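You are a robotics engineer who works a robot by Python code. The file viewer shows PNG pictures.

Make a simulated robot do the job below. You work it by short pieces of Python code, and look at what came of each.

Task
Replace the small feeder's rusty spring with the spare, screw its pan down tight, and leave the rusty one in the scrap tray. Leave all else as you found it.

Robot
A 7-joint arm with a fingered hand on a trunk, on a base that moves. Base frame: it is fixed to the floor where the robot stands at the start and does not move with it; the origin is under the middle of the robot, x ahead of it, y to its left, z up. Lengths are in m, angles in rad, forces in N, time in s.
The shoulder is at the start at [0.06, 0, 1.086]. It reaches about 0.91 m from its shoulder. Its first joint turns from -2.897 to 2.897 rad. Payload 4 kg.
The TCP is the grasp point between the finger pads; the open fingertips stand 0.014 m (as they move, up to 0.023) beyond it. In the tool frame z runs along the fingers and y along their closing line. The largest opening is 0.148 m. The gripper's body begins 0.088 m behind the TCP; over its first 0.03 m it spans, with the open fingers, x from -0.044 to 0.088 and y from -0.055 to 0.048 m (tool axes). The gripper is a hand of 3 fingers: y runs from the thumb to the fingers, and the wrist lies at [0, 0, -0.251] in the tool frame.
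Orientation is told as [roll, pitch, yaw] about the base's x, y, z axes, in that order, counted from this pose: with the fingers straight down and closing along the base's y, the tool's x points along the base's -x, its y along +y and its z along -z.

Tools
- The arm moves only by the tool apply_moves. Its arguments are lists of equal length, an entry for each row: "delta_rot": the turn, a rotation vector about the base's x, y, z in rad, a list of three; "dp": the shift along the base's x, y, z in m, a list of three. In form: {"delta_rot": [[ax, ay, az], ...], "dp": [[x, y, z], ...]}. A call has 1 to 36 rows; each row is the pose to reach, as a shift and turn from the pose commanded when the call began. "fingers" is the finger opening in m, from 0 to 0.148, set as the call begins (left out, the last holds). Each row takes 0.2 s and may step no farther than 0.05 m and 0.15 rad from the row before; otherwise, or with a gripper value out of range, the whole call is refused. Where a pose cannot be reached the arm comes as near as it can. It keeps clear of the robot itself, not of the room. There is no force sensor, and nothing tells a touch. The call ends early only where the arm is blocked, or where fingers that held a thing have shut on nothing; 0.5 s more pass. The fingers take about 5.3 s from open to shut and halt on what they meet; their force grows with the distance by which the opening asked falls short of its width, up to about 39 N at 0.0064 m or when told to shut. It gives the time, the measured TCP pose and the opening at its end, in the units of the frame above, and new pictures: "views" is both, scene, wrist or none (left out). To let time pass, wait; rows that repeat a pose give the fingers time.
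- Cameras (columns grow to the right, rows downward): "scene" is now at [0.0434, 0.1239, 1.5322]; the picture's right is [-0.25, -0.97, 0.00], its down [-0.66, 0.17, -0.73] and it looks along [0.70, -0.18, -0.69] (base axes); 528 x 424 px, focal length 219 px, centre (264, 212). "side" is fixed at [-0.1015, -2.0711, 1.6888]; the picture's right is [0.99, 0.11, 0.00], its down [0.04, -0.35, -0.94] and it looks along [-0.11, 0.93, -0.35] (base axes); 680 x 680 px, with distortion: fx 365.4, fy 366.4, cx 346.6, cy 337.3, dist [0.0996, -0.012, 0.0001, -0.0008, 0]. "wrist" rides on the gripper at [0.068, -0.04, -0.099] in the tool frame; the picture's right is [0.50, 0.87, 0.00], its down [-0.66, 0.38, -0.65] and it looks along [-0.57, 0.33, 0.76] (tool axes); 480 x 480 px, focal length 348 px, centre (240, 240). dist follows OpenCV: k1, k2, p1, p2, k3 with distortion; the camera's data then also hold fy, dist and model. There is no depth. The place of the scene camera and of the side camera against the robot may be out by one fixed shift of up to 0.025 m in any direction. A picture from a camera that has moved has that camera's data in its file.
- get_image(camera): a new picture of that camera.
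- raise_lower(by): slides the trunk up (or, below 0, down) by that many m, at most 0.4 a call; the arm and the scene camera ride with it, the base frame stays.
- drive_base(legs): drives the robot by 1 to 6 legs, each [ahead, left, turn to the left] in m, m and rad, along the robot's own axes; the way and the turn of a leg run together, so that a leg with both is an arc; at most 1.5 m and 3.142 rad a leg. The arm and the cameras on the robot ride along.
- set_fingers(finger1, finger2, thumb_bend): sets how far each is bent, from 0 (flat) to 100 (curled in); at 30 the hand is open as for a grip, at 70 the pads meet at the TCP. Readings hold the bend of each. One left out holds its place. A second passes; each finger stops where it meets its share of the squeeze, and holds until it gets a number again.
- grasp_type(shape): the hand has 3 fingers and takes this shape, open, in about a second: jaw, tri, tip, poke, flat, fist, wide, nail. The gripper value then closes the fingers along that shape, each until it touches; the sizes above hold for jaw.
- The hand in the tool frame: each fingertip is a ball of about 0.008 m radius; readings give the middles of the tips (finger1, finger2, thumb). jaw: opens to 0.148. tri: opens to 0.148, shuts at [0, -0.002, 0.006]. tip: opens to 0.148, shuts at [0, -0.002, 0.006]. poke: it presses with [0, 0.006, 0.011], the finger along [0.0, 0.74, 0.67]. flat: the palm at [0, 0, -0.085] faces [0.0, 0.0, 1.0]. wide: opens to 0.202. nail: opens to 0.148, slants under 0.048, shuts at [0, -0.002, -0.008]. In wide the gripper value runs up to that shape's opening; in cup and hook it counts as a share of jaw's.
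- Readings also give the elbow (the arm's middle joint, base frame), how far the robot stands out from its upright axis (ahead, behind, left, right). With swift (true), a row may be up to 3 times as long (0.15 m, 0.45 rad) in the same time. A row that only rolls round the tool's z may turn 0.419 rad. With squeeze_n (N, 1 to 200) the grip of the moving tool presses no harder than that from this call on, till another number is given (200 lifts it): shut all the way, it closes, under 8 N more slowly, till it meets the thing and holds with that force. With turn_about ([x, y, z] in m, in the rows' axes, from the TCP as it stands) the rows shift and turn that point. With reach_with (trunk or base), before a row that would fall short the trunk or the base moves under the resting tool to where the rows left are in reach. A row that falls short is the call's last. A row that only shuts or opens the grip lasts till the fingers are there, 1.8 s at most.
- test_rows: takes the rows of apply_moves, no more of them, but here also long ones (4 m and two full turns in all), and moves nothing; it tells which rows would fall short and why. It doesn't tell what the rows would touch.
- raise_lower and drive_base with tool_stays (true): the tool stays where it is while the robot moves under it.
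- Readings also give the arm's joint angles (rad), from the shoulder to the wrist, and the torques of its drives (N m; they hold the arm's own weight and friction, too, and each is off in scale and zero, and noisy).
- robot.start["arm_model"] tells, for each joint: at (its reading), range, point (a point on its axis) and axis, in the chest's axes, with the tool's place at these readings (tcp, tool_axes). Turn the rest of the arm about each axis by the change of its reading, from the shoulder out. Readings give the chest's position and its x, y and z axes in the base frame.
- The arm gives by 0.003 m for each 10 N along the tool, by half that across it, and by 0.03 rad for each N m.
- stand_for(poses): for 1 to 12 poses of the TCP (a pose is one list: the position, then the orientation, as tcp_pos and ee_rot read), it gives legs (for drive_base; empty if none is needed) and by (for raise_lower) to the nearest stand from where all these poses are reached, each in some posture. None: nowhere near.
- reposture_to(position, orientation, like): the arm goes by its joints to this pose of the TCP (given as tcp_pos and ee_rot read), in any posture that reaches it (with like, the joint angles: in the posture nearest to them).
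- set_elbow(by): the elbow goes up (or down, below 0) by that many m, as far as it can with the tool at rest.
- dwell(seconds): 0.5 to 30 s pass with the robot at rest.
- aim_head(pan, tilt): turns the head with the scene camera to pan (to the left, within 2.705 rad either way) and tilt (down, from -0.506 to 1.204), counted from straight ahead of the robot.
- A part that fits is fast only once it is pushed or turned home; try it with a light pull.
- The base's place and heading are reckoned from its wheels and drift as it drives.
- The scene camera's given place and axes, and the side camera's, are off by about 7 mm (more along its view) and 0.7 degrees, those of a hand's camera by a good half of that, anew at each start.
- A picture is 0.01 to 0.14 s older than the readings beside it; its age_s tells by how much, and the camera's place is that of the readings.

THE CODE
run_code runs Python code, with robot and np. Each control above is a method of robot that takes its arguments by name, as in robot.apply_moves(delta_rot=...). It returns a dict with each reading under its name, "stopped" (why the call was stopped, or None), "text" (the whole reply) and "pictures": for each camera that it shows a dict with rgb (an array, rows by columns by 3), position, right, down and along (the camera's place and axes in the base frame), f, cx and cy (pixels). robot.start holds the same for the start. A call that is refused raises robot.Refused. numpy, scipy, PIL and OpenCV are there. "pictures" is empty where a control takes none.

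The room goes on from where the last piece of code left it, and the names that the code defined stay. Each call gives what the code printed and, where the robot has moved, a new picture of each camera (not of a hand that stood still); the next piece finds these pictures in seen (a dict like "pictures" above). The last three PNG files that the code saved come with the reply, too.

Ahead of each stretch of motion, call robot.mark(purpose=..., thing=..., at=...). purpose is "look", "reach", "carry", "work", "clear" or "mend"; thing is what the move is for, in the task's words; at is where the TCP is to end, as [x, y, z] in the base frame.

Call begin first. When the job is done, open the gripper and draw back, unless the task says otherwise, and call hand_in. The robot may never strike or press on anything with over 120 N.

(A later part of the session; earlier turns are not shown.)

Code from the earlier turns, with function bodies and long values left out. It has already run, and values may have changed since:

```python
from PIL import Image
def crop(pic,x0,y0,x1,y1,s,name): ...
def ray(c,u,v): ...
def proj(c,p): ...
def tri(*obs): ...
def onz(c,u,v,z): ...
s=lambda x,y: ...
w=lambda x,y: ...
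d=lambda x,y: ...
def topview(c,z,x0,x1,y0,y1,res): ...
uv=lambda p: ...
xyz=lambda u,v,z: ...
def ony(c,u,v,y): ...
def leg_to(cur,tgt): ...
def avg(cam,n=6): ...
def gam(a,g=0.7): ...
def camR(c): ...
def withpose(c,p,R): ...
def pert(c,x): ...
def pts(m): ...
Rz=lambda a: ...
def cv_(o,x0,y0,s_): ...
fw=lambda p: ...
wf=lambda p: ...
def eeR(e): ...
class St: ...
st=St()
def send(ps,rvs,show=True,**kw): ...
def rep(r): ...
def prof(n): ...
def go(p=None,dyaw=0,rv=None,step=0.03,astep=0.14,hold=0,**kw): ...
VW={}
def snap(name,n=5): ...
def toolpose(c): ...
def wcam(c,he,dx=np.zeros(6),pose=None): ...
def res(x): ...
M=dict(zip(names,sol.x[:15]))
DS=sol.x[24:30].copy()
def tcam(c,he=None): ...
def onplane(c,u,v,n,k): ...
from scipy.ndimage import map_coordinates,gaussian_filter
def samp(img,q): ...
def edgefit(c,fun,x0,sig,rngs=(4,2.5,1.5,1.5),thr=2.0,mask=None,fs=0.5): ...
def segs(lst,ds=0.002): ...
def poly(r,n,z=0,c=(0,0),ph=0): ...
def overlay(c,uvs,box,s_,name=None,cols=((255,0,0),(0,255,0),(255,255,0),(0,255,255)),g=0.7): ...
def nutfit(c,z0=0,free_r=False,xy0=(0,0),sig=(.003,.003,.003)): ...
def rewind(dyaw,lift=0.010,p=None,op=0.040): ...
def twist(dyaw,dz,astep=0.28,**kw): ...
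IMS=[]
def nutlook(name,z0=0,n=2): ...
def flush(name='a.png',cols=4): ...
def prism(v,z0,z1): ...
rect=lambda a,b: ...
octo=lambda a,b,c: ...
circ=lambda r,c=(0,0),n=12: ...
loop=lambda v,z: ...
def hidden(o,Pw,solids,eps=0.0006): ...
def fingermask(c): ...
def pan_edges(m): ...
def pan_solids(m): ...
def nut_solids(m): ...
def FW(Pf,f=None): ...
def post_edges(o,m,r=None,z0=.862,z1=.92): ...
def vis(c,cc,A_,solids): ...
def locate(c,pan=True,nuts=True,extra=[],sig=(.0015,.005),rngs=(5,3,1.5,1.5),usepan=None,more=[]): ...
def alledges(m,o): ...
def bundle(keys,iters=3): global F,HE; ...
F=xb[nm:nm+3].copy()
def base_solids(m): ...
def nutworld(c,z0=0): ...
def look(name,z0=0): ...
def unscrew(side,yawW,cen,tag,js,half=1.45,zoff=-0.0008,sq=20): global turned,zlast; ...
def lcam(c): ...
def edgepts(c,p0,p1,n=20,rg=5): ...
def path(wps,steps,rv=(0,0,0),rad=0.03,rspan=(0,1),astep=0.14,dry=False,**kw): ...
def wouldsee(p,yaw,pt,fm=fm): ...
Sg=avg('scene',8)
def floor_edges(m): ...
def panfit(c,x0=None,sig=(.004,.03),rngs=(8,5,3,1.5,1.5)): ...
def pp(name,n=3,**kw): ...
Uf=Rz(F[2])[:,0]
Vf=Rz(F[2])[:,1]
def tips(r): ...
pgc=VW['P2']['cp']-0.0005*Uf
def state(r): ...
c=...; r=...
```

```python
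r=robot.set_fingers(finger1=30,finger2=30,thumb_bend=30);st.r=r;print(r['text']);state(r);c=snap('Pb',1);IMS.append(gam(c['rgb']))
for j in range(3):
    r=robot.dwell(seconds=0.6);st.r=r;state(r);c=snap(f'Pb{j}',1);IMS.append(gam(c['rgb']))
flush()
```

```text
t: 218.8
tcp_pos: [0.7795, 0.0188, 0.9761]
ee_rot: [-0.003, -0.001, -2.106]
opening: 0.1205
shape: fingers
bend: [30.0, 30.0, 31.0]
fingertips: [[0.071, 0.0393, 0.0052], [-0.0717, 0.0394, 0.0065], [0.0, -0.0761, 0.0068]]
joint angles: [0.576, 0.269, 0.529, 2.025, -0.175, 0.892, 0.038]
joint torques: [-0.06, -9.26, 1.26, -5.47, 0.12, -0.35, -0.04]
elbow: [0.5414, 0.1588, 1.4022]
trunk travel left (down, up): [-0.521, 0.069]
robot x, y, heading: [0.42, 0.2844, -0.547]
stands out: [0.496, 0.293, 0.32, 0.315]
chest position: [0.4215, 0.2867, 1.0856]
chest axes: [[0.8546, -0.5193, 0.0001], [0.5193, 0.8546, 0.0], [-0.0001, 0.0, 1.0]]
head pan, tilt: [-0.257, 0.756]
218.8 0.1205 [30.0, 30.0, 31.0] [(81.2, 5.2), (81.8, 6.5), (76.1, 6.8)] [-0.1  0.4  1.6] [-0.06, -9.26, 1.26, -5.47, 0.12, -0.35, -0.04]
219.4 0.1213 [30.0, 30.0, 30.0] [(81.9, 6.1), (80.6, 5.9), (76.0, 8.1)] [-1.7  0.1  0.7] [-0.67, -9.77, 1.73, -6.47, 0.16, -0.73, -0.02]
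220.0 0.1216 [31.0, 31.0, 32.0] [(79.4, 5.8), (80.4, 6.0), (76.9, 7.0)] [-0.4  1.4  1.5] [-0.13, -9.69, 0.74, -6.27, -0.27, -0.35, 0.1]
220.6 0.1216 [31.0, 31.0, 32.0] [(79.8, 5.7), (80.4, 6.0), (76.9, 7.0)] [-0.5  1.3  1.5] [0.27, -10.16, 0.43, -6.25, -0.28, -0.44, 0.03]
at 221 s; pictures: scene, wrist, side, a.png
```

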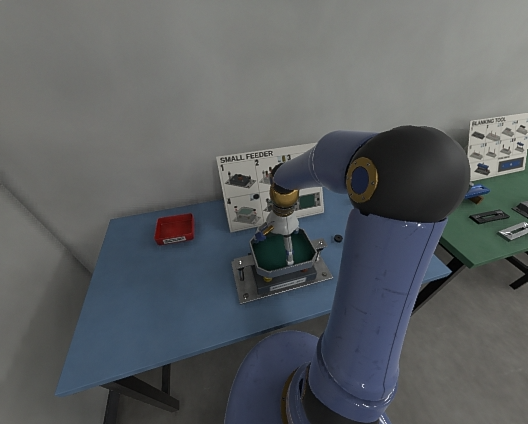

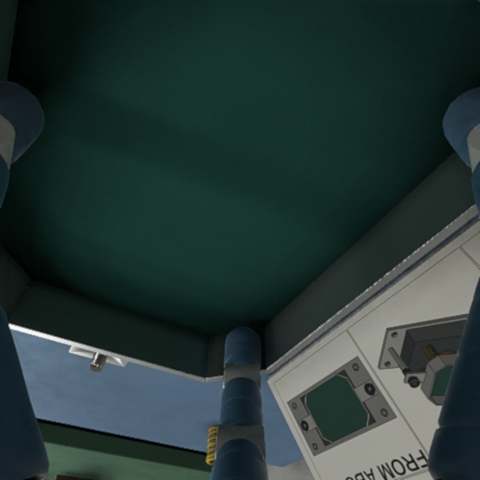

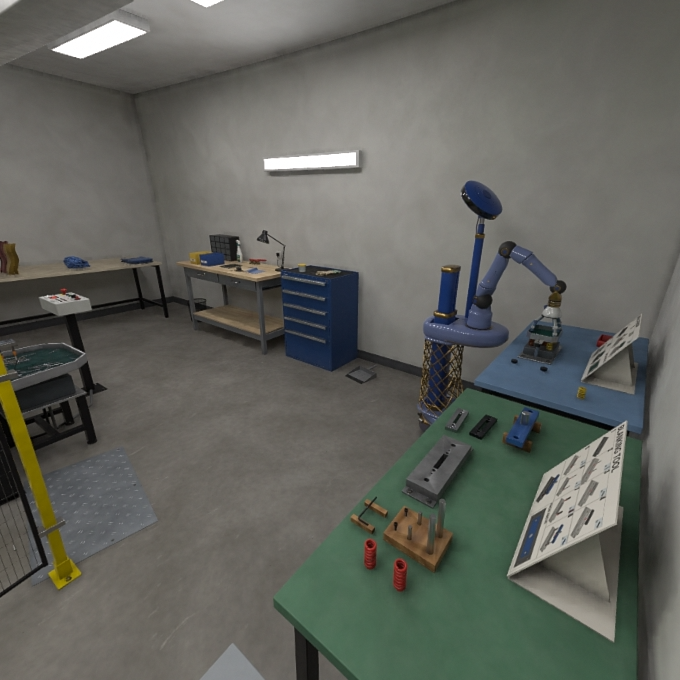

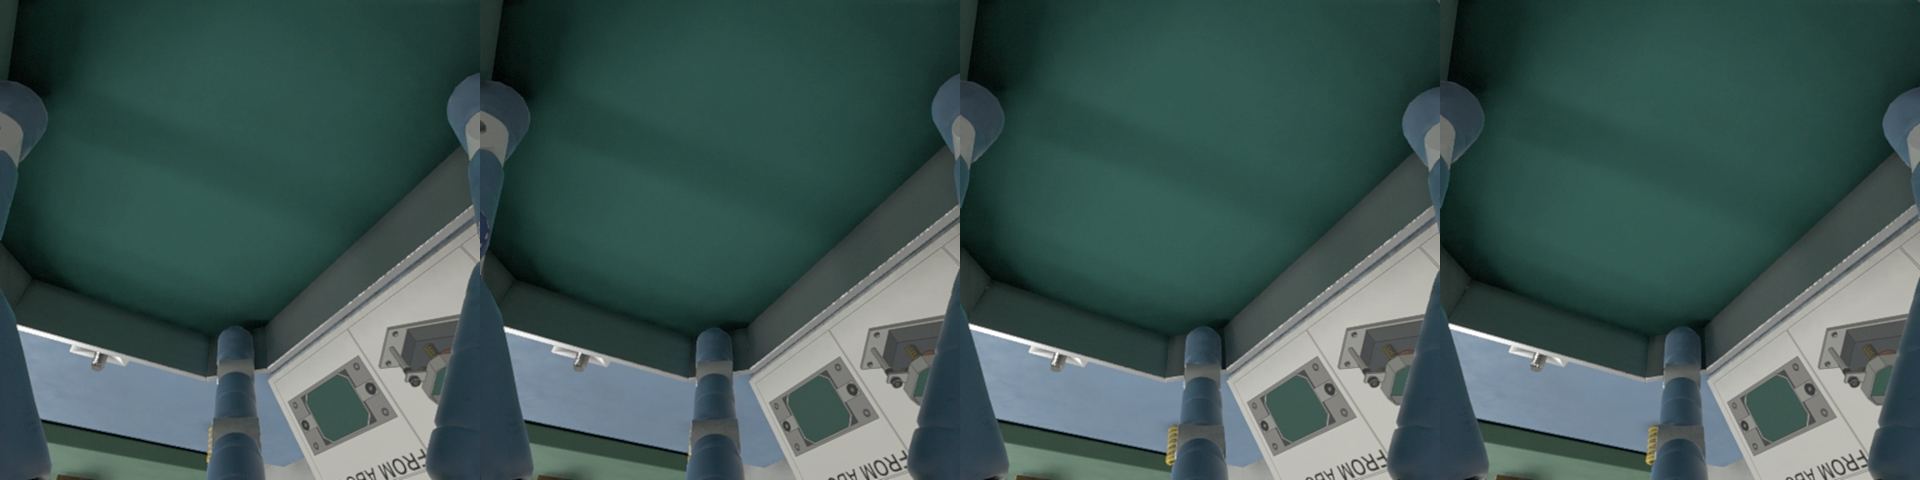

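```python
def dmax(a,b): return float(np.abs(gaussian_filter(a['rgb'].astype(float)/a['rgb'].mean()*70-b['rgb']/b['rgb'].mean()*70,(2.5,2.5,0))).max())
c0=snap('Pc',1);print('since last',dmax(c0,VW['Pb2']))
r=robot.dwell(seconds=1.5);st.r=r;state(r);c=snap('Pc1',1);print(dmax(c,c0));IMS.append(gam(c['rgb']))
robot.mark(purpose='carry',thing="the feeder's pan",at=fw([0.015,-0.40,0.88]).tolist())
r=go(st.p-0.001*Uf+[0,0,0.006],step=0.003,show=False);state(r);c0=snap('Pd',1);IMS.append(gam(c0['rgb']))
for j in range(2):
    r=robot.dwell(seconds=1.2);st.r=r;state(r);c=snap(f'Pd{j}',1);IMS.append(gam(c['rgb']));print(dmax(c,c0));c0=c
flush()
```

```text
since last 3.2939821350169165
222.1 0.1216 [31.0, 31.0, 32.0] [(79.8, 5.7), (80.4, 6.0), (76.9, 7.0)] [-0.5  1.3  1.5] [0.41, -10.25, 0.42, -6.0, -0.31, -0.47, 0.03]
19.654182929983662
223.3 0.1211 [31.0, 31.0, 32.0] [(79.8, 5.7), (81.0, 5.2), (76.6, 7.3)] [-0.6  0.8  1.2] [-0.12, -10.63, 1.11, -6.27, -0.01, -0.21, -0.03]
224.5 0.1211 [31.0, 31.0, 32.0] [(79.8, 5.7), (81.0, 5.2), (76.6, 7.3)] [-0.6  0.8  1.2] [-0.21, -10.32, 1.13, -6.05, -0.03, -0.27, -0.03]
9.27461575556013
225.7 0.1211 [31.0, 31.0, 32.0] [(79.8, 5.7), (81.0, 5.2), (76.6, 7.3)] [-0.6  0.8  1.2] [-0.2, -10.17, 1.18, -6.06, 0.0, -0.23, 0.0]
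7.69433138017759
at 226 s; pictures: scene, wrist, side, a.png
```

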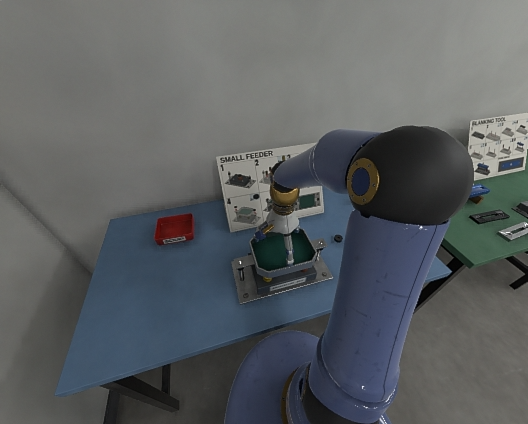

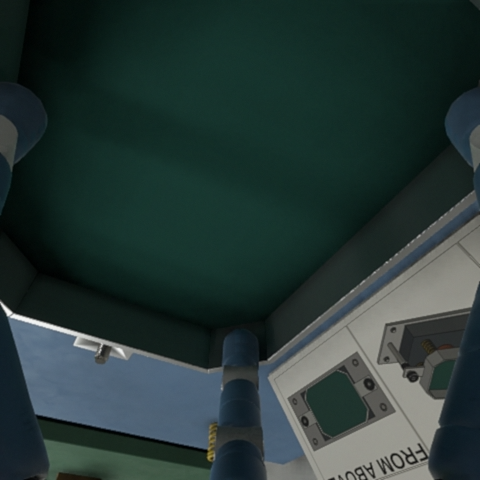

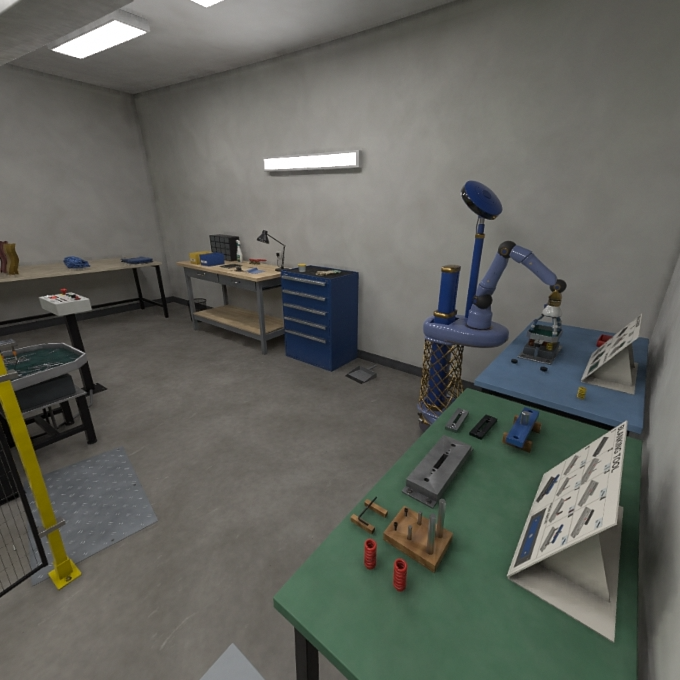

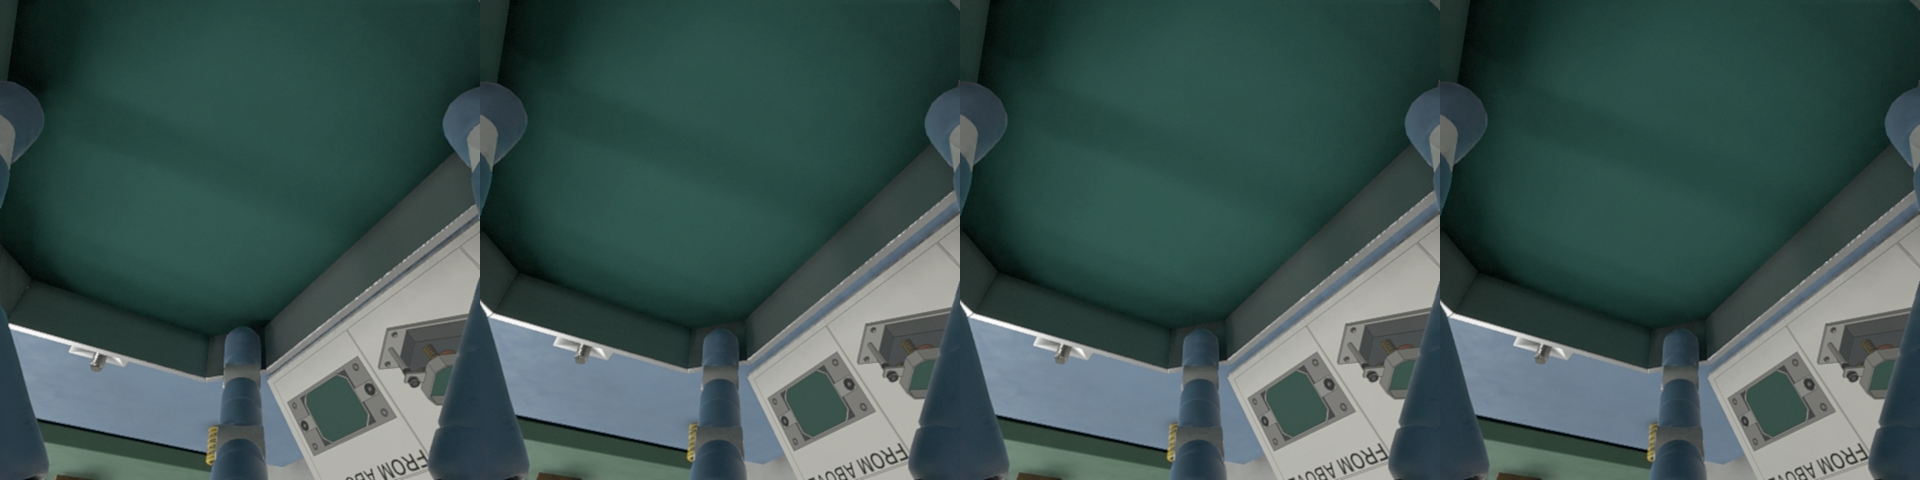

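```python
robot.mark(purpose='mend',thing="the feeder's pan",at=pgc.tolist())
r=go(st.p-[0,0,0.0075],step=0.004,show=False);state(r)
r=robot.set_fingers(finger1=27,finger2=27,thumb_bend=22);st.r=r;state(r);c0=snap('Pe',1);IMS.append(gam(c0['rgb']))
for j in range(3):
    r=robot.dwell(seconds=0.8);st.r=r;state(r);c=snap(f'Pe{j}',1);IMS.append(gam(c['rgb']));print(dmax(c,c0));c0=c
flush()
```

```text
226.5 0.1181 [30.0, 31.0, 30.0] [(81.9, 6.4), (79.5, 8.0), (75.1, 8.5)] [-1.2 -0.4  1.4] [0.04, -9.56, 1.22, -4.77, 0.1, 0.0, -0.05]
227.6 0.1223 [31.0, 32.0, 31.0] [(78.4, 6.6), (77.3, 6.0), (79.3, 5.2)] [ 0.2 -1.1  1.9] [-0.39, -9.24, 0.76, -3.47, 0.03, 1.56, 0.04]
228.4 0.1222 [31.0, 32.0, 31.0] [(78.4, 6.6), (78.3, 5.3), (79.3, 5.2)] [ 0.2 -1.   1.8] [-0.11, -9.65, 1.04, -3.41, 0.08, 1.48, 0.01]
53.87640609841212
229.2 0.1222 [31.0, 32.0, 31.0] [(78.4, 6.6), (78.3, 5.3), (79.3, 5.2)] [ 0.2 -1.   1.8] [0.01, -9.78, 1.04, -3.43, 0.07, 1.47, 0.03]
7.169031874143535
230.0 0.1222 [31.0, 32.0, 31.0] [(78.4, 6.6), (78.3, 5.3), (79.3, 5.2)] [ 0.2 -1.   1.8] [0.0, -9.64, 1.14, -3.37, 0.05, 1.47, 0.02]
8.40658449861761
at 230 s; pictures: scene, wrist, side, a.png
```

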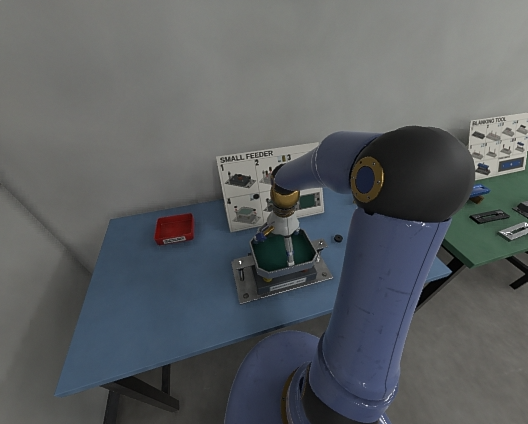

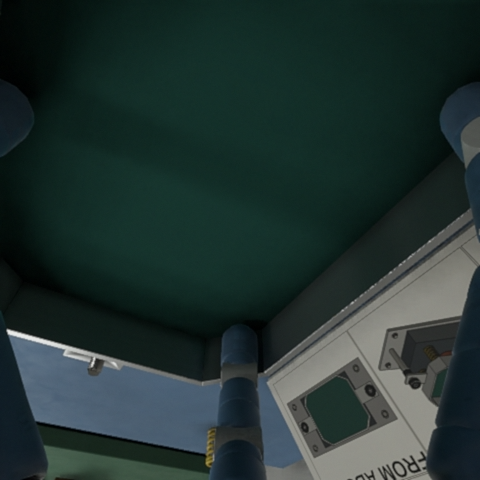

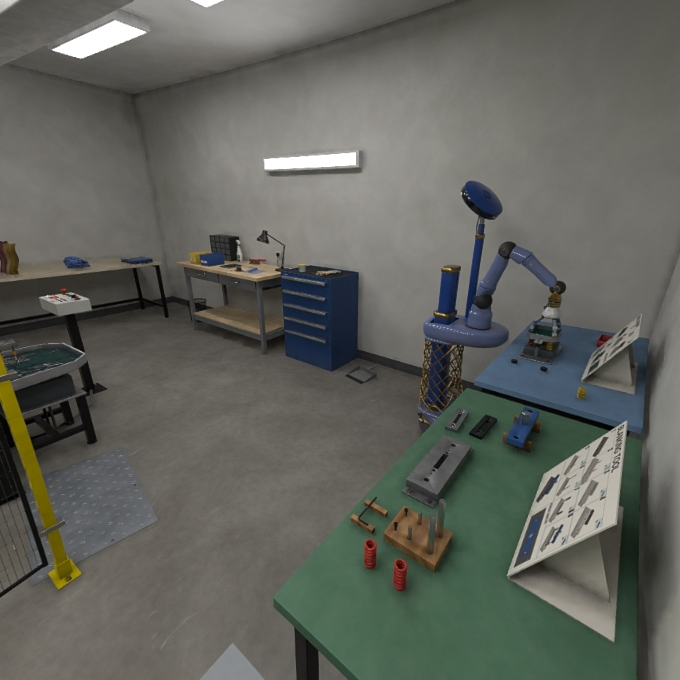

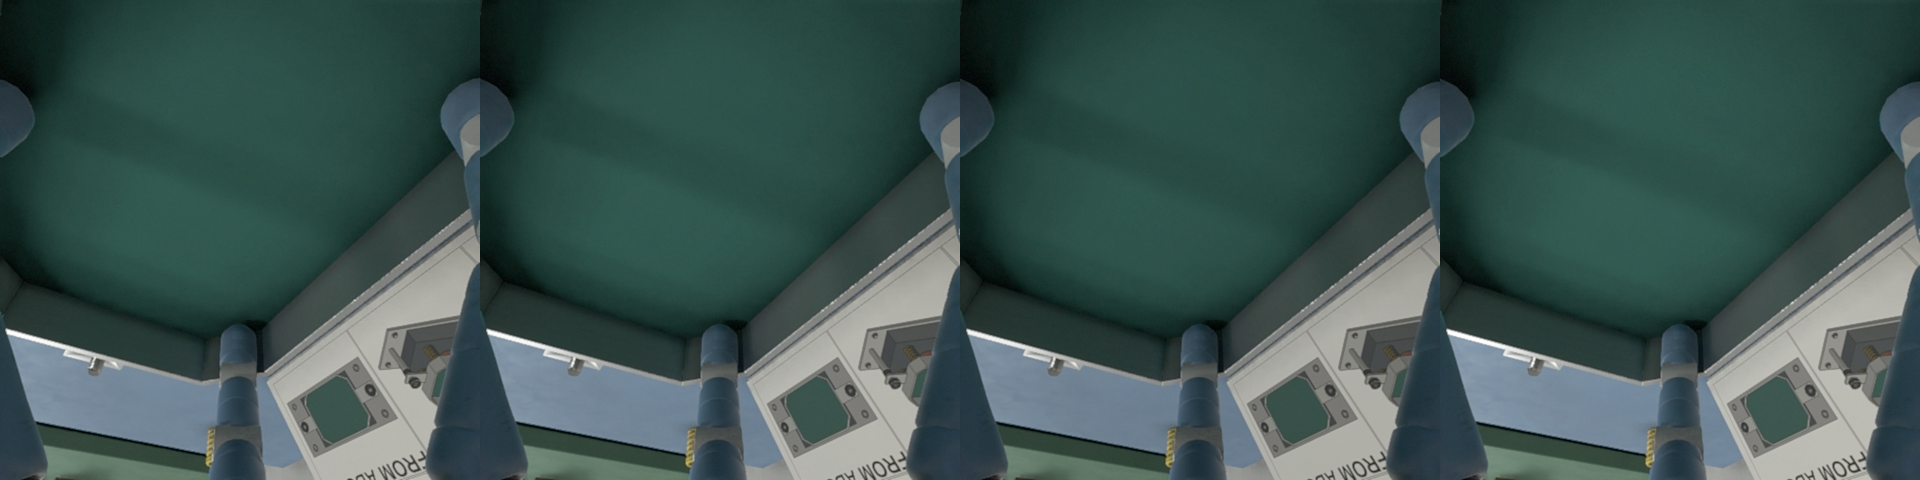

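```python
robot.mark(purpose='carry',thing="the feeder's pan",at=fw([0.015,-0.40,0.88]).tolist())
IMS.append(gam(VW['Pe2']['rgb']))
r=go(st.p+0.002*Uf+[0,0,0.007],step=0.0035,show=False);state(r);c0=snap('Pf',1);IMS.append(gam(c0['rgb']))
r=robot.dwell(seconds=2);st.r=r;state(r);c=snap('Pf1',1);IMS.append(gam(c['rgb']));print(dmax(c,c0))
flush()
Sh=avg('scene',4)
Image.fromarray(np.vstack([overlay(s_,[],(225,222,340,292),9) for s_ in (Sg,Sh)])).save('b.png')
```

```text
231.1 0.1228 [32.0, 33.0, 31.0] [(78.0, 6.9), (77.6, 6.3), (79.9, 5.2)] [ 0.2 -0.3 -0.8] [0.47, -11.5, 0.77, -6.22, -0.09, 0.53, 0.03]
233.1 0.1228 [32.0, 33.0, 31.0] [(78.0, 6.9), (77.6, 6.3), (79.9, 5.2)] [ 0.2 -0.3 -0.8] [0.39, -11.28, 1.11, -6.19, -0.18, 0.52, 0.01]
7.953395126427603
at 233 s; pictures: scene, wrist, side, a.png, b.png
```

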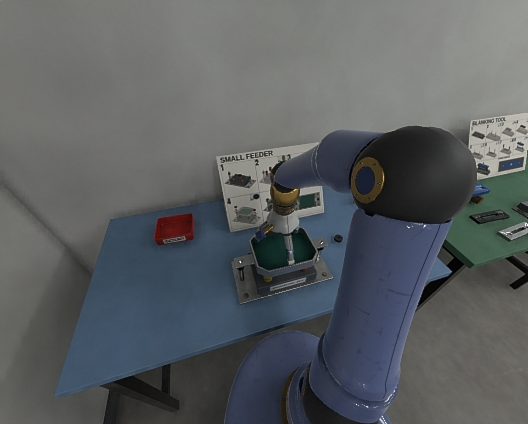

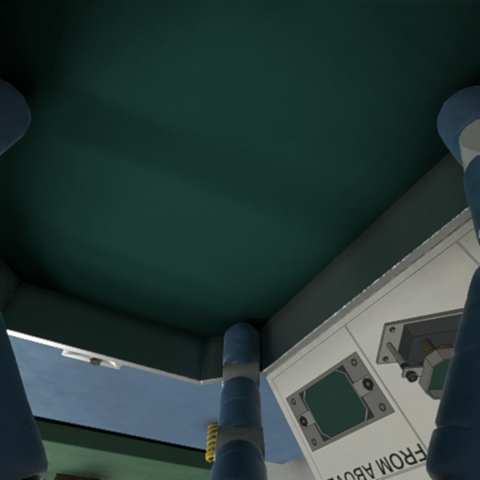

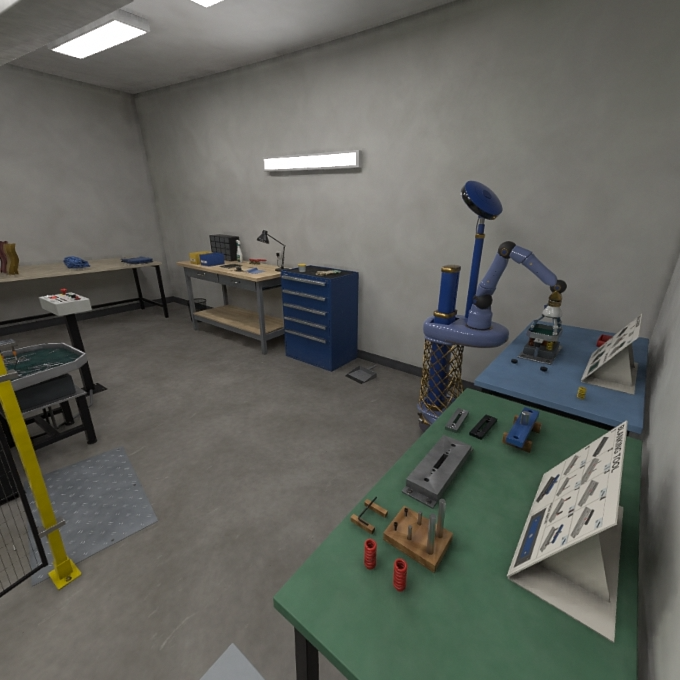

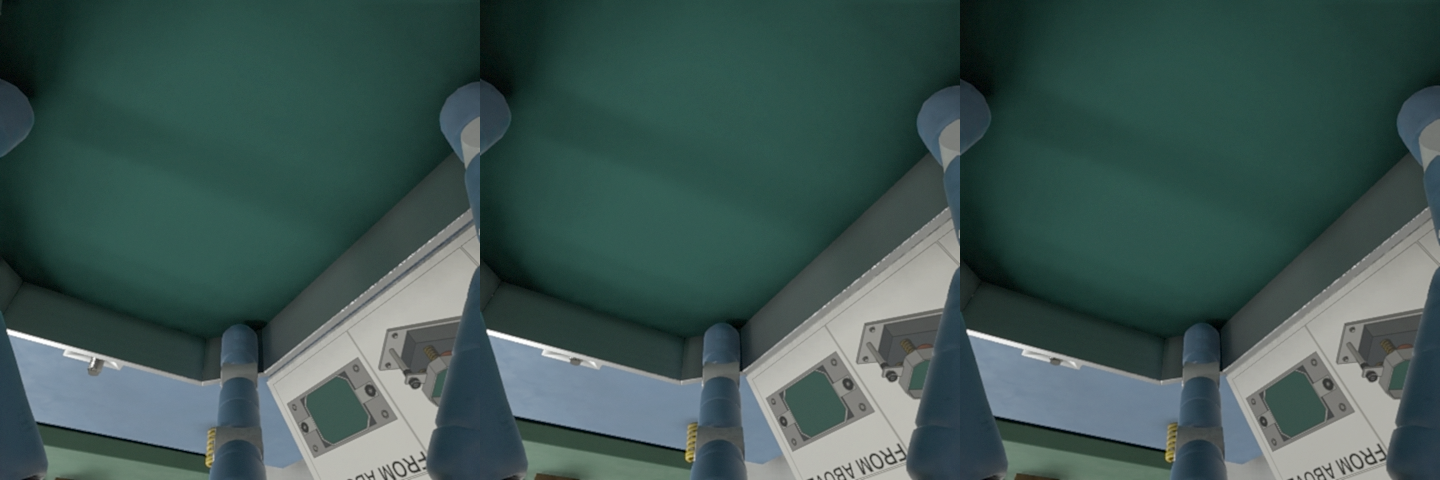

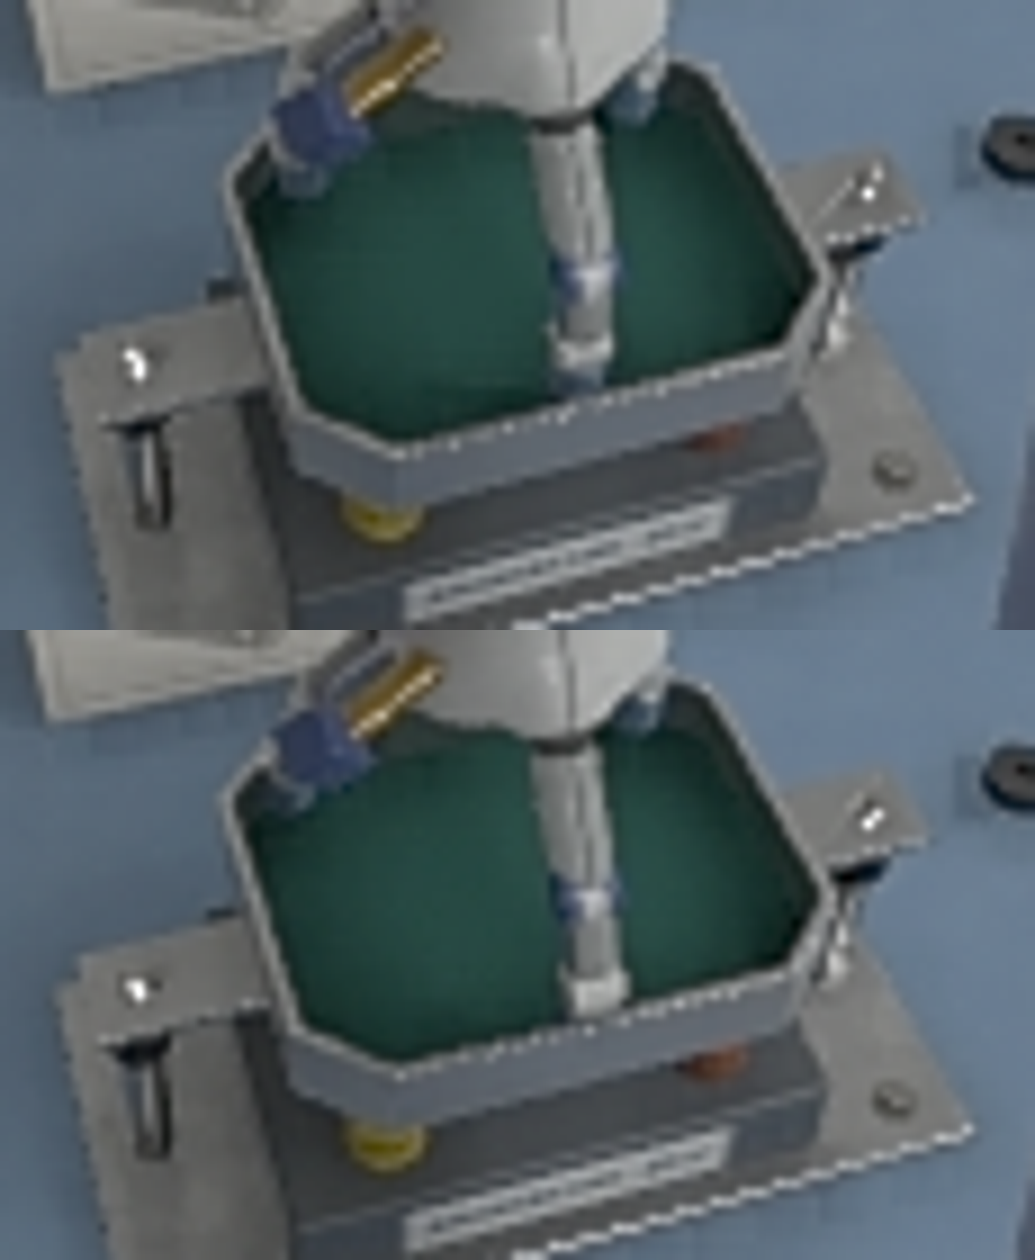

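```python
cRef=snap('Pref',8);SRef=avg('scene',10)
r=go(st.p+0.0005*Uf+[0,0,0.034],step=0.005,show=False);state(r);c=snap('Pup',4);SUp=avg('scene',6)
Image.fromarray(np.hstack([gam(cRef['rgb']),gam(c['rgb'])])).save('a.png')
overlay(SUp,[],(225,212,340,302),9,'b.png')
D3=avg('side',6);crop(gam(D3['rgb']),505,295,585,370,12,'c.png')
```

```text
235.0 0.123 [32.0, 33.0, 25.0] [(77.8, 7.0), (76.1, 6.3), (81.5, 4.4)] [1.1 0.7 0.9] [-0.73, -10.34, 1.19, -6.93, -0.05, 0.18, 0.0]
at 235 s; pictures: scene, wrist, side, a.png, b.png, c.png
```

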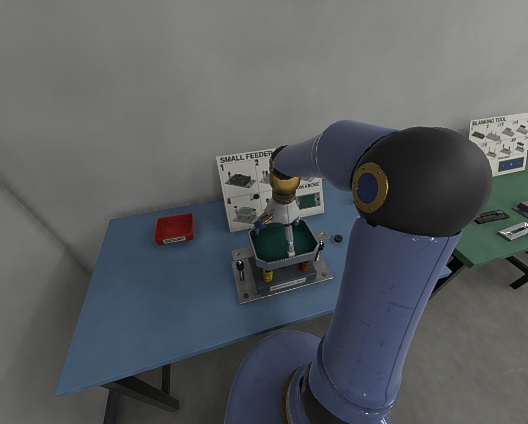

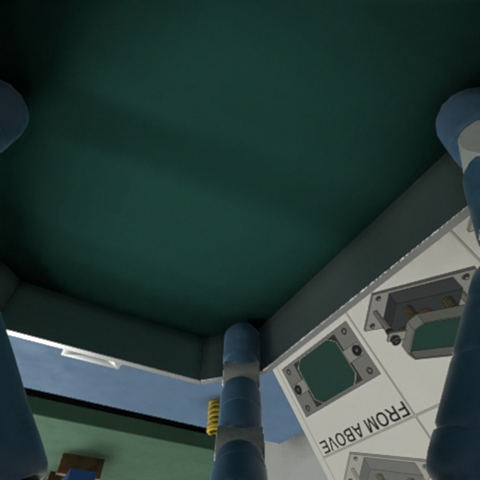

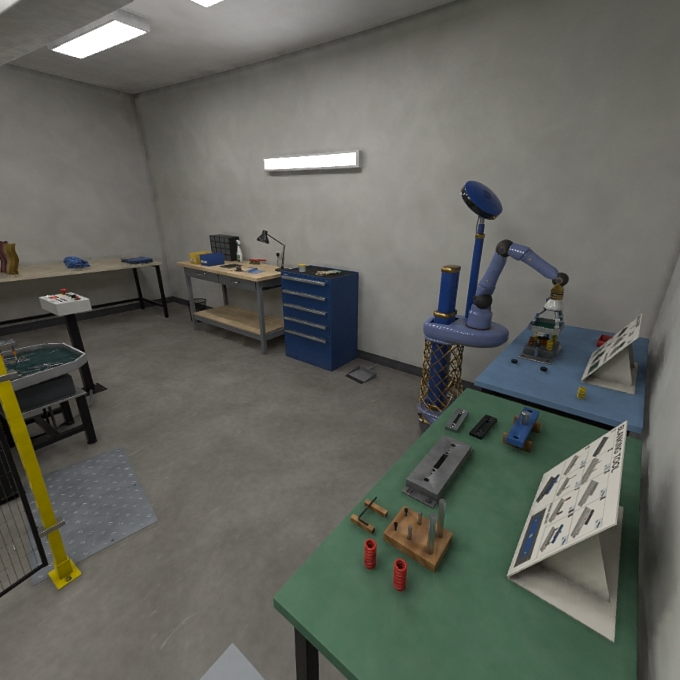

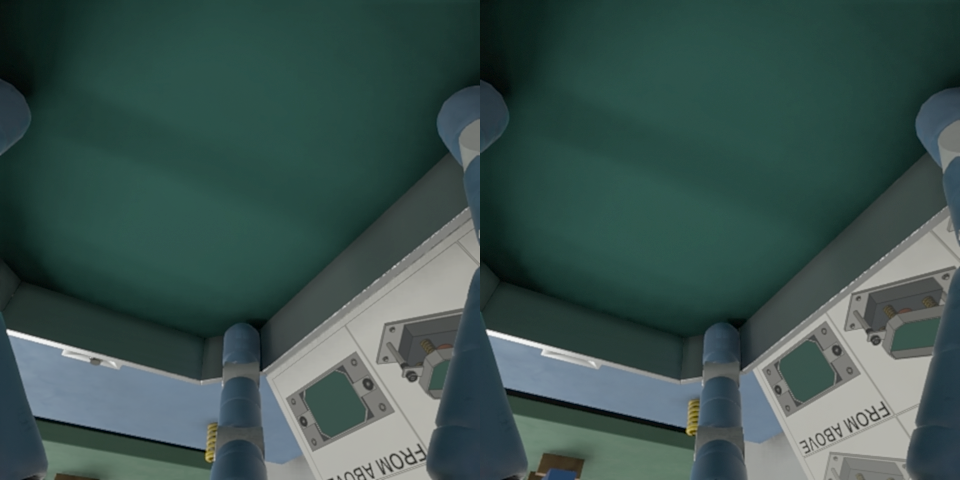

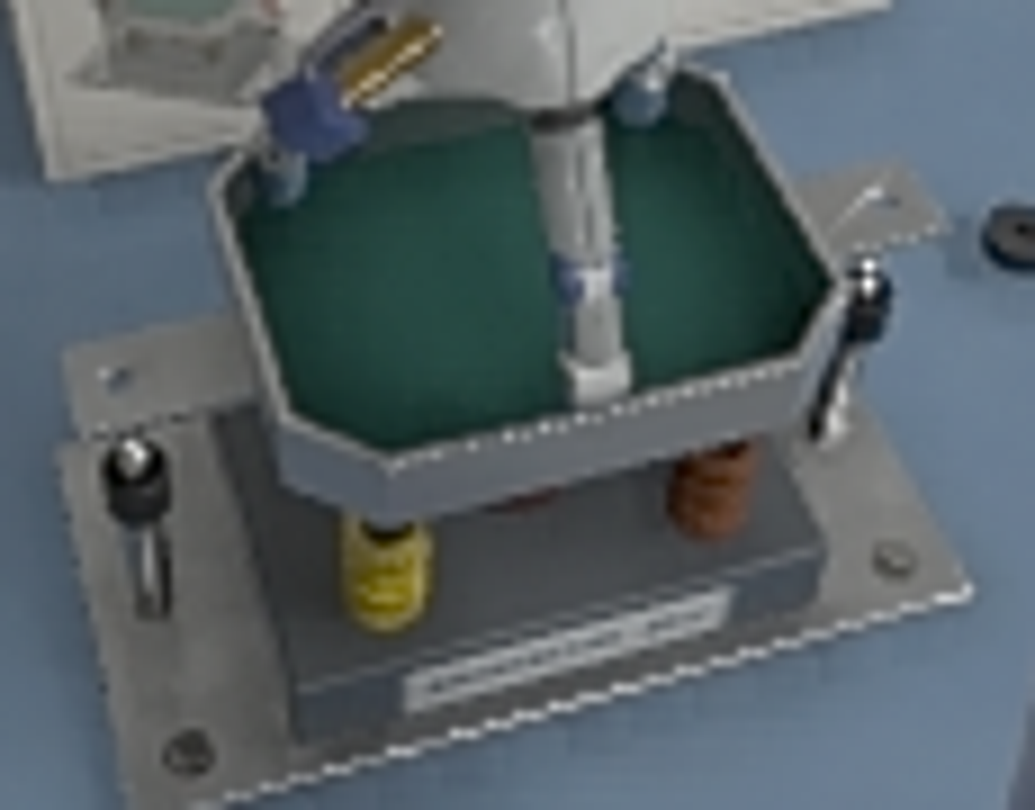

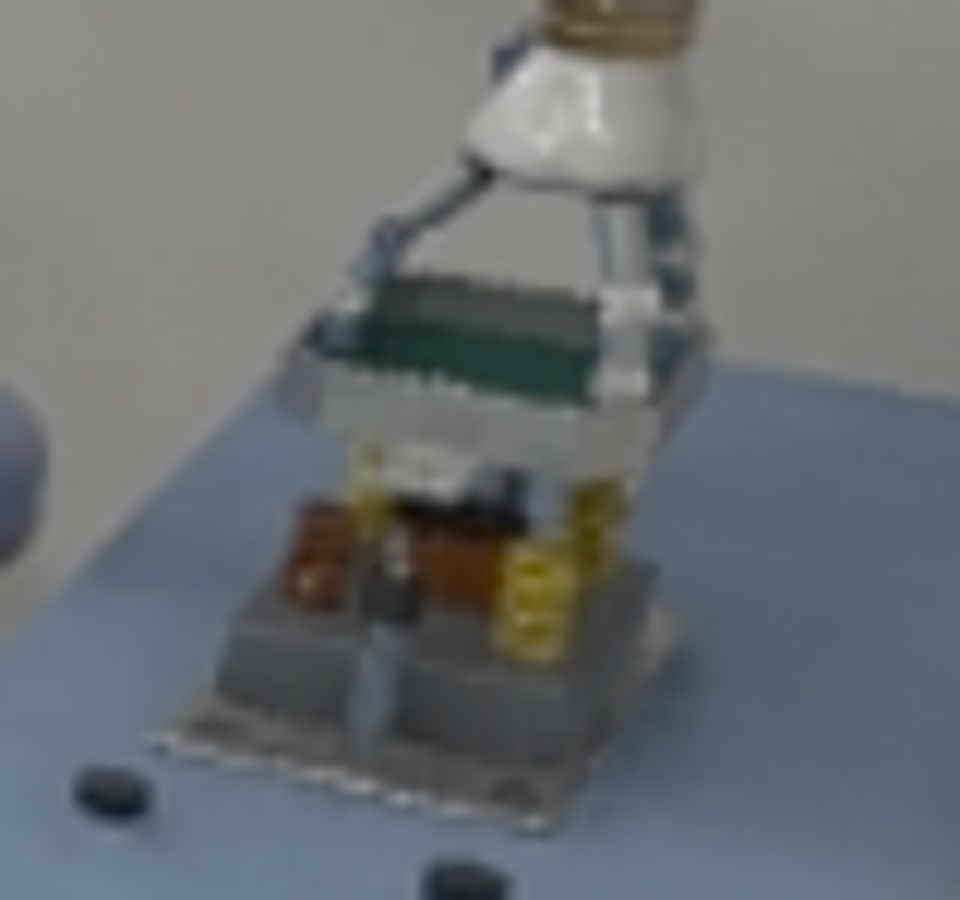

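```python
def zonvert(cc,u_,v_,ab):
    o,dd=ray(cc,u_,v_);o=wf(o);dd=Rz(-F[2])@dd;t=(np.array(ab)-o[:2])@dd[:2]/(dd[:2]@dd[:2]);return o+dd*t
print(zonvert(lcam(VW['w3']),80+322/5,78/5,(M['ra']-M['c'],-M['rb'])),zonvert(lcam(VW['w4']),40+862/3.5,778/3.5,(-M['ra']+M['c'],-M['rb'])))
panUp=st.p.copy()
pk=panUp-0.40*Vf;pk[2]=0.8745
robot.mark(purpose='carry',thing="the feeder's pan",at=pk.tolist())
r=path([panUp-0.06*Vf+[0,0,0.006],[pk[0],pk[1],panUp[2]+0.006],pk+[0,0,0.012]],[.008,.025,.025,.008],rad=[0.03,0.07]);state(r)
c=snap('Pdn',2);print(dmax(c,VW['Pup']))
D3=avg('side',4);crop(gam(D3['rgb']),480,325,580,405,10,'c.png')
```

```text
[ 0.0497 -0.0943  0.9512] [-0.0503 -0.0952  0.95  ]
t 240.6 tcp [0.5752, -0.3267, 0.8863] err mm [ 0.4 -1.5 -0.2] rot err [-0.002  0.    -0.001] open 0.1231 bend [32.0, 33.0, 25.0]  
   q [1.012, 0.932, 0.3, 1.166, -0.272, 1.079, -0.71] tau [-0.33, -22.37, 1.98, -6.75, -0.04, 0.15, 0.01] trunk 0.069
240.6 0.1231 [32.0, 33.0, 25.0] [(77.8, 7.0), (76.1, 6.3), (81.5, 4.4)] [ 0.4 -1.5 -0.2] [-0.33, -22.37, 1.98, -6.75, -0.04, 0.15, 0.01]
215.029239286684
at 241 s; pictures: scene, wrist, side, c.png
```

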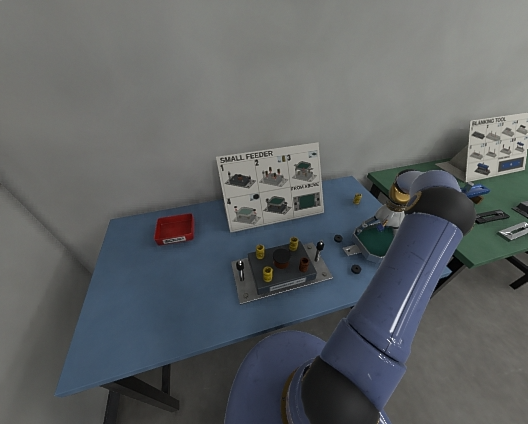

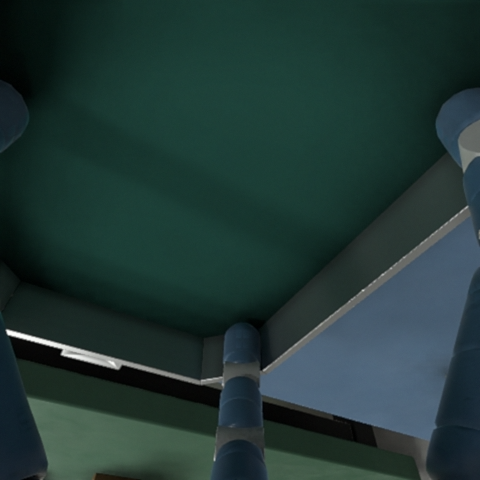

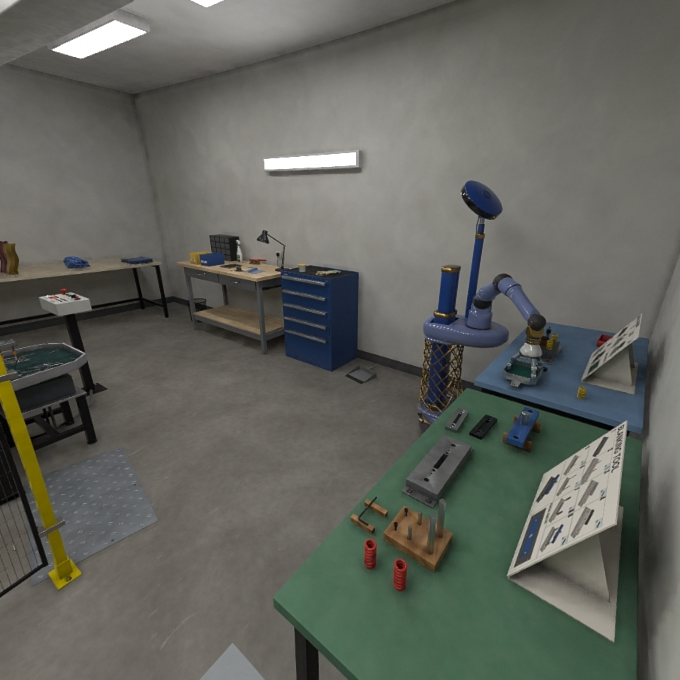

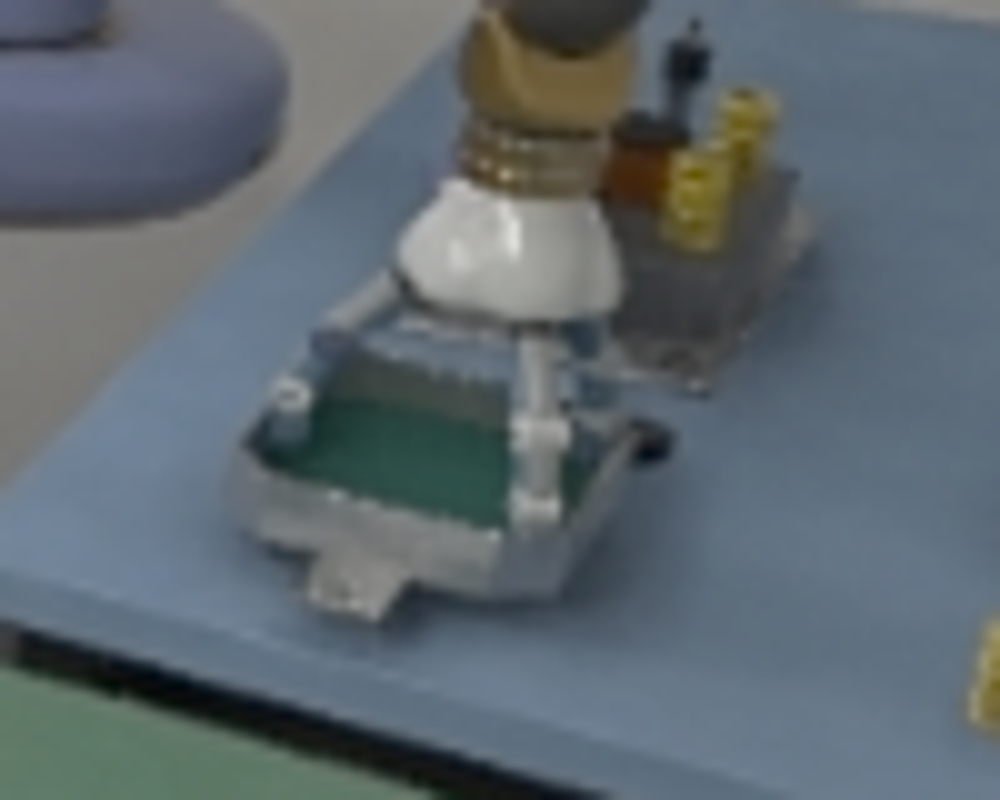

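```python
SOpen=avg('scene',8)
t2=st.r['joint torques'][1]
r=go(pk+[0,0,0.005],step=0.0035,show=False);state(r)
if r['joint torques'][1]<t2+2.2:
    r=go(pk-[0,0,0.0003],step=0.003,show=False);state(r)
c=snap('Pdn2',2)
Image.fromarray(np.hstack([gam(VW['Pdn']['rgb']),gam(c['rgb'])])).save('a.png')
overlay(SOpen,[],(225,222,340,312),9,'b.png');
```

```text
241.3 0.1231 [32.0, 33.0, 25.0] [(77.8, 7.0), (76.1, 6.3), (79.9, 4.8)] [-1.2 -0.6  3.4] [0.31, -17.18, 1.27, -3.88, -0.17, 0.3, 0.0]
at 241 s; pictures: scene, wrist, side, a.png, b.png
```

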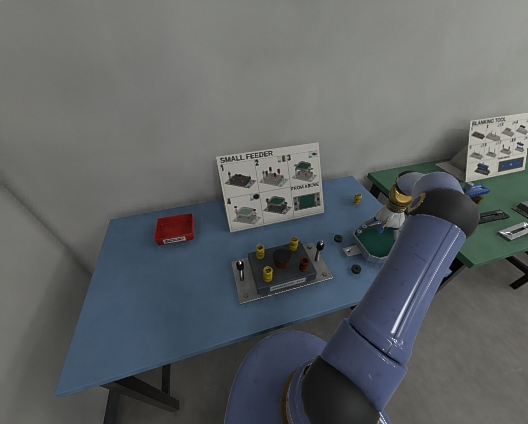

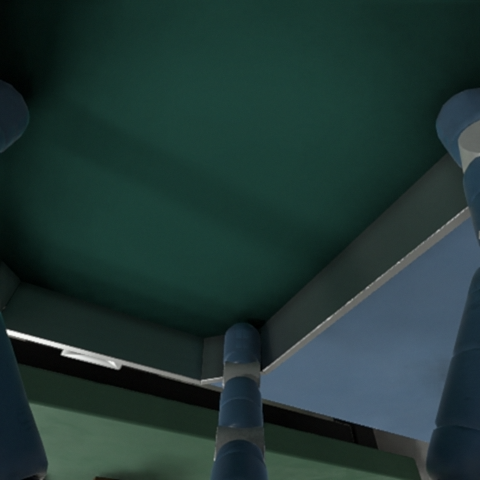

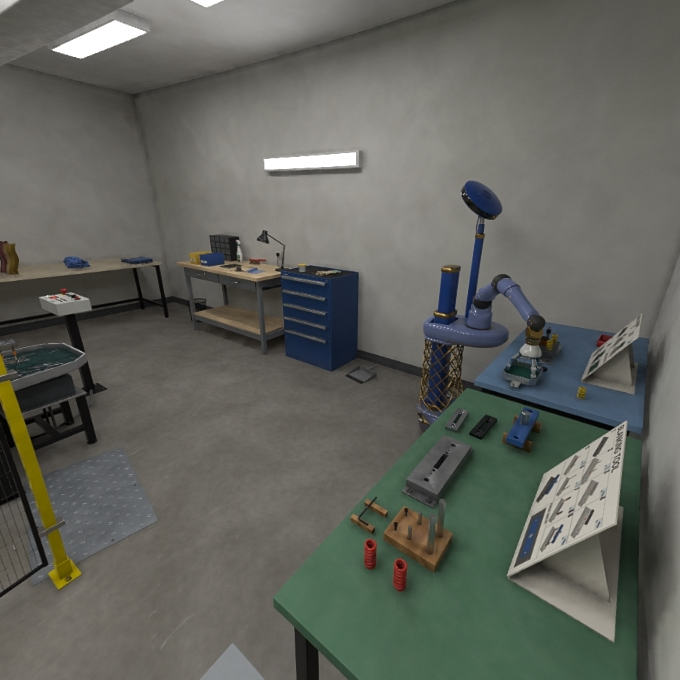

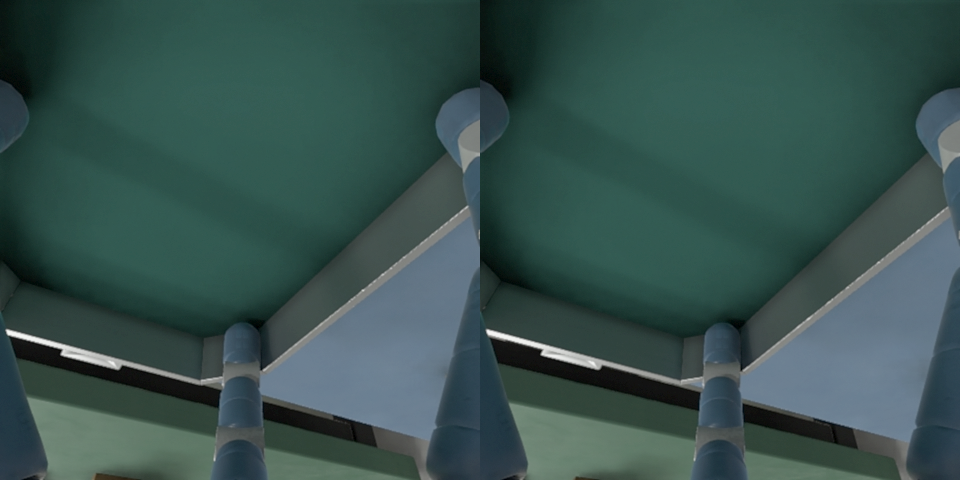

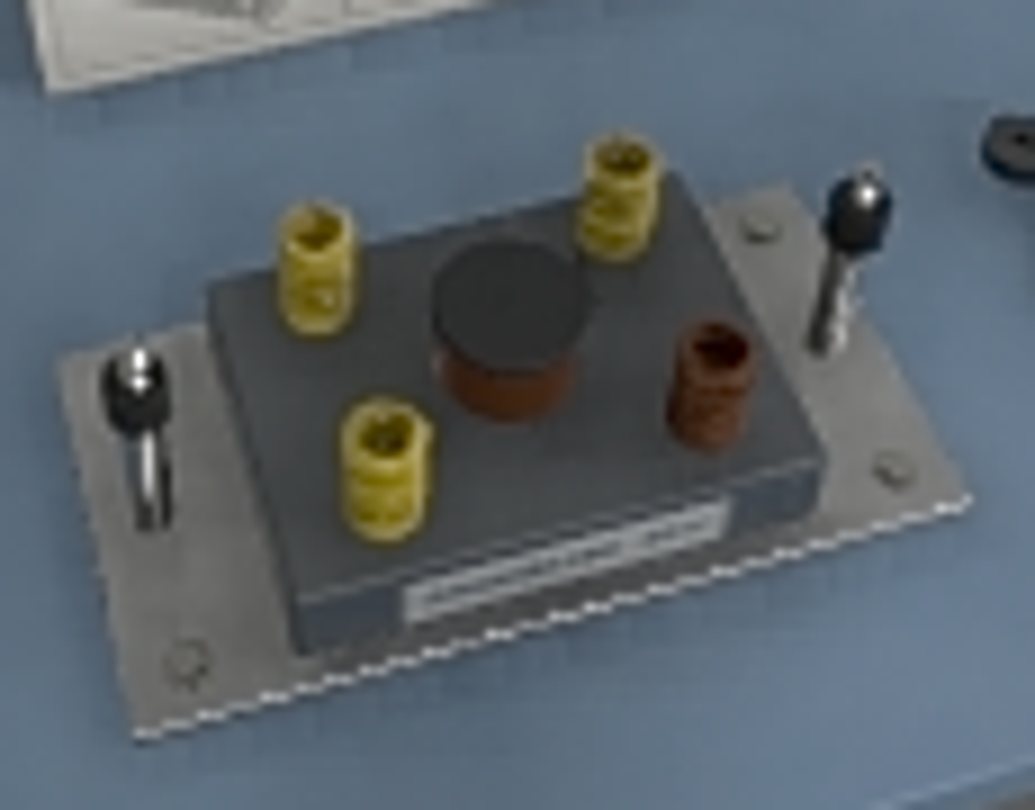

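```python
robot.mark(purpose='clear',thing="the feeder's pan",at=(st.p+[0,0,0.1]).tolist())
r=go(st.p+[0,0,0.003],fingers=0.122,hold=2,show=False);state(r);print(r['shape'])
c=snap('Prel',4);panPark=st.p.copy()
Image.fromarray(np.hstack([gam(VW['Pdn2']['rgb']),gam(c['rgb'])])).save('a.png')
# scene camera against the feeder
def scenefit(S,x0,pan=False):
    cc=pert(S,x0);o=wf(cc['position'])
    A_,B_=segs(loop(rect(M['pa'],M['pb']),M['pz'])+post_edges(o,M)+(pan_edges(M) if pan else []),.003)
    ok=~hidden(o,A_,base_solids(M)+(pan_solids(M) if pan else []));A_,B_=FW(A_[ok]),FW(B_[ok])
    return edgefit(S,lambda x:(proj(pert(S,x),A_),proj(pert(S,x),B_)),x0,[.004]*3+[.005]*3,rngs=(2.5,1.5,1.2))
xs,i=scenefit(SOpen,DS);print(xs,DS,i['med']);cs=pert(SOpen,xs)
for n_,q in dict(FL=(385,430),BL=(316,226),BR=(622,157),FR=(716,349),coil=(510,301)).items(): print(n_,[wf(onz(cs,225+q[0]/9,222+q[1]/9,z)) for z in (.94,.95)])
```

```text
242.4 0.1189 [41.0, 41.0, 37.0] [(62.0, 6.7), (59.8, 7.0), (65.4, 7.4)] [-1.3  1.2 -0.2] [0.45, -17.32, 1.47, -4.84, -0.08, 0.2, -0.03]
wide
[ 0.001   0.0091 -0.0001  0.0048  0.009   0.0136] [ 0.0005  0.0075 -0.0007  0.0043  0.0104  0.0125] 0.31289501719118906
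FL [array([-0.0385,  0.0589,  0.94  ]), array([-0.0445,  0.0607,  0.95  ])]
BL [array([0.0516, 0.0587, 0.94  ]), array([0.0441, 0.0606, 0.95  ])]
BR [array([ 0.0511, -0.0627,  0.94  ]), array([ 0.0436, -0.0588,  0.95  ])]
FR [array([-0.0394, -0.0622,  0.94  ]), array([-0.0454, -0.0582,  0.95  ])]
coil [array([-0.0002,  0.0006,  0.94  ]), array([-0.0068,  0.0035,  0.95  ])]
at 242 s; pictures: scene, wrist, side, a.png
```

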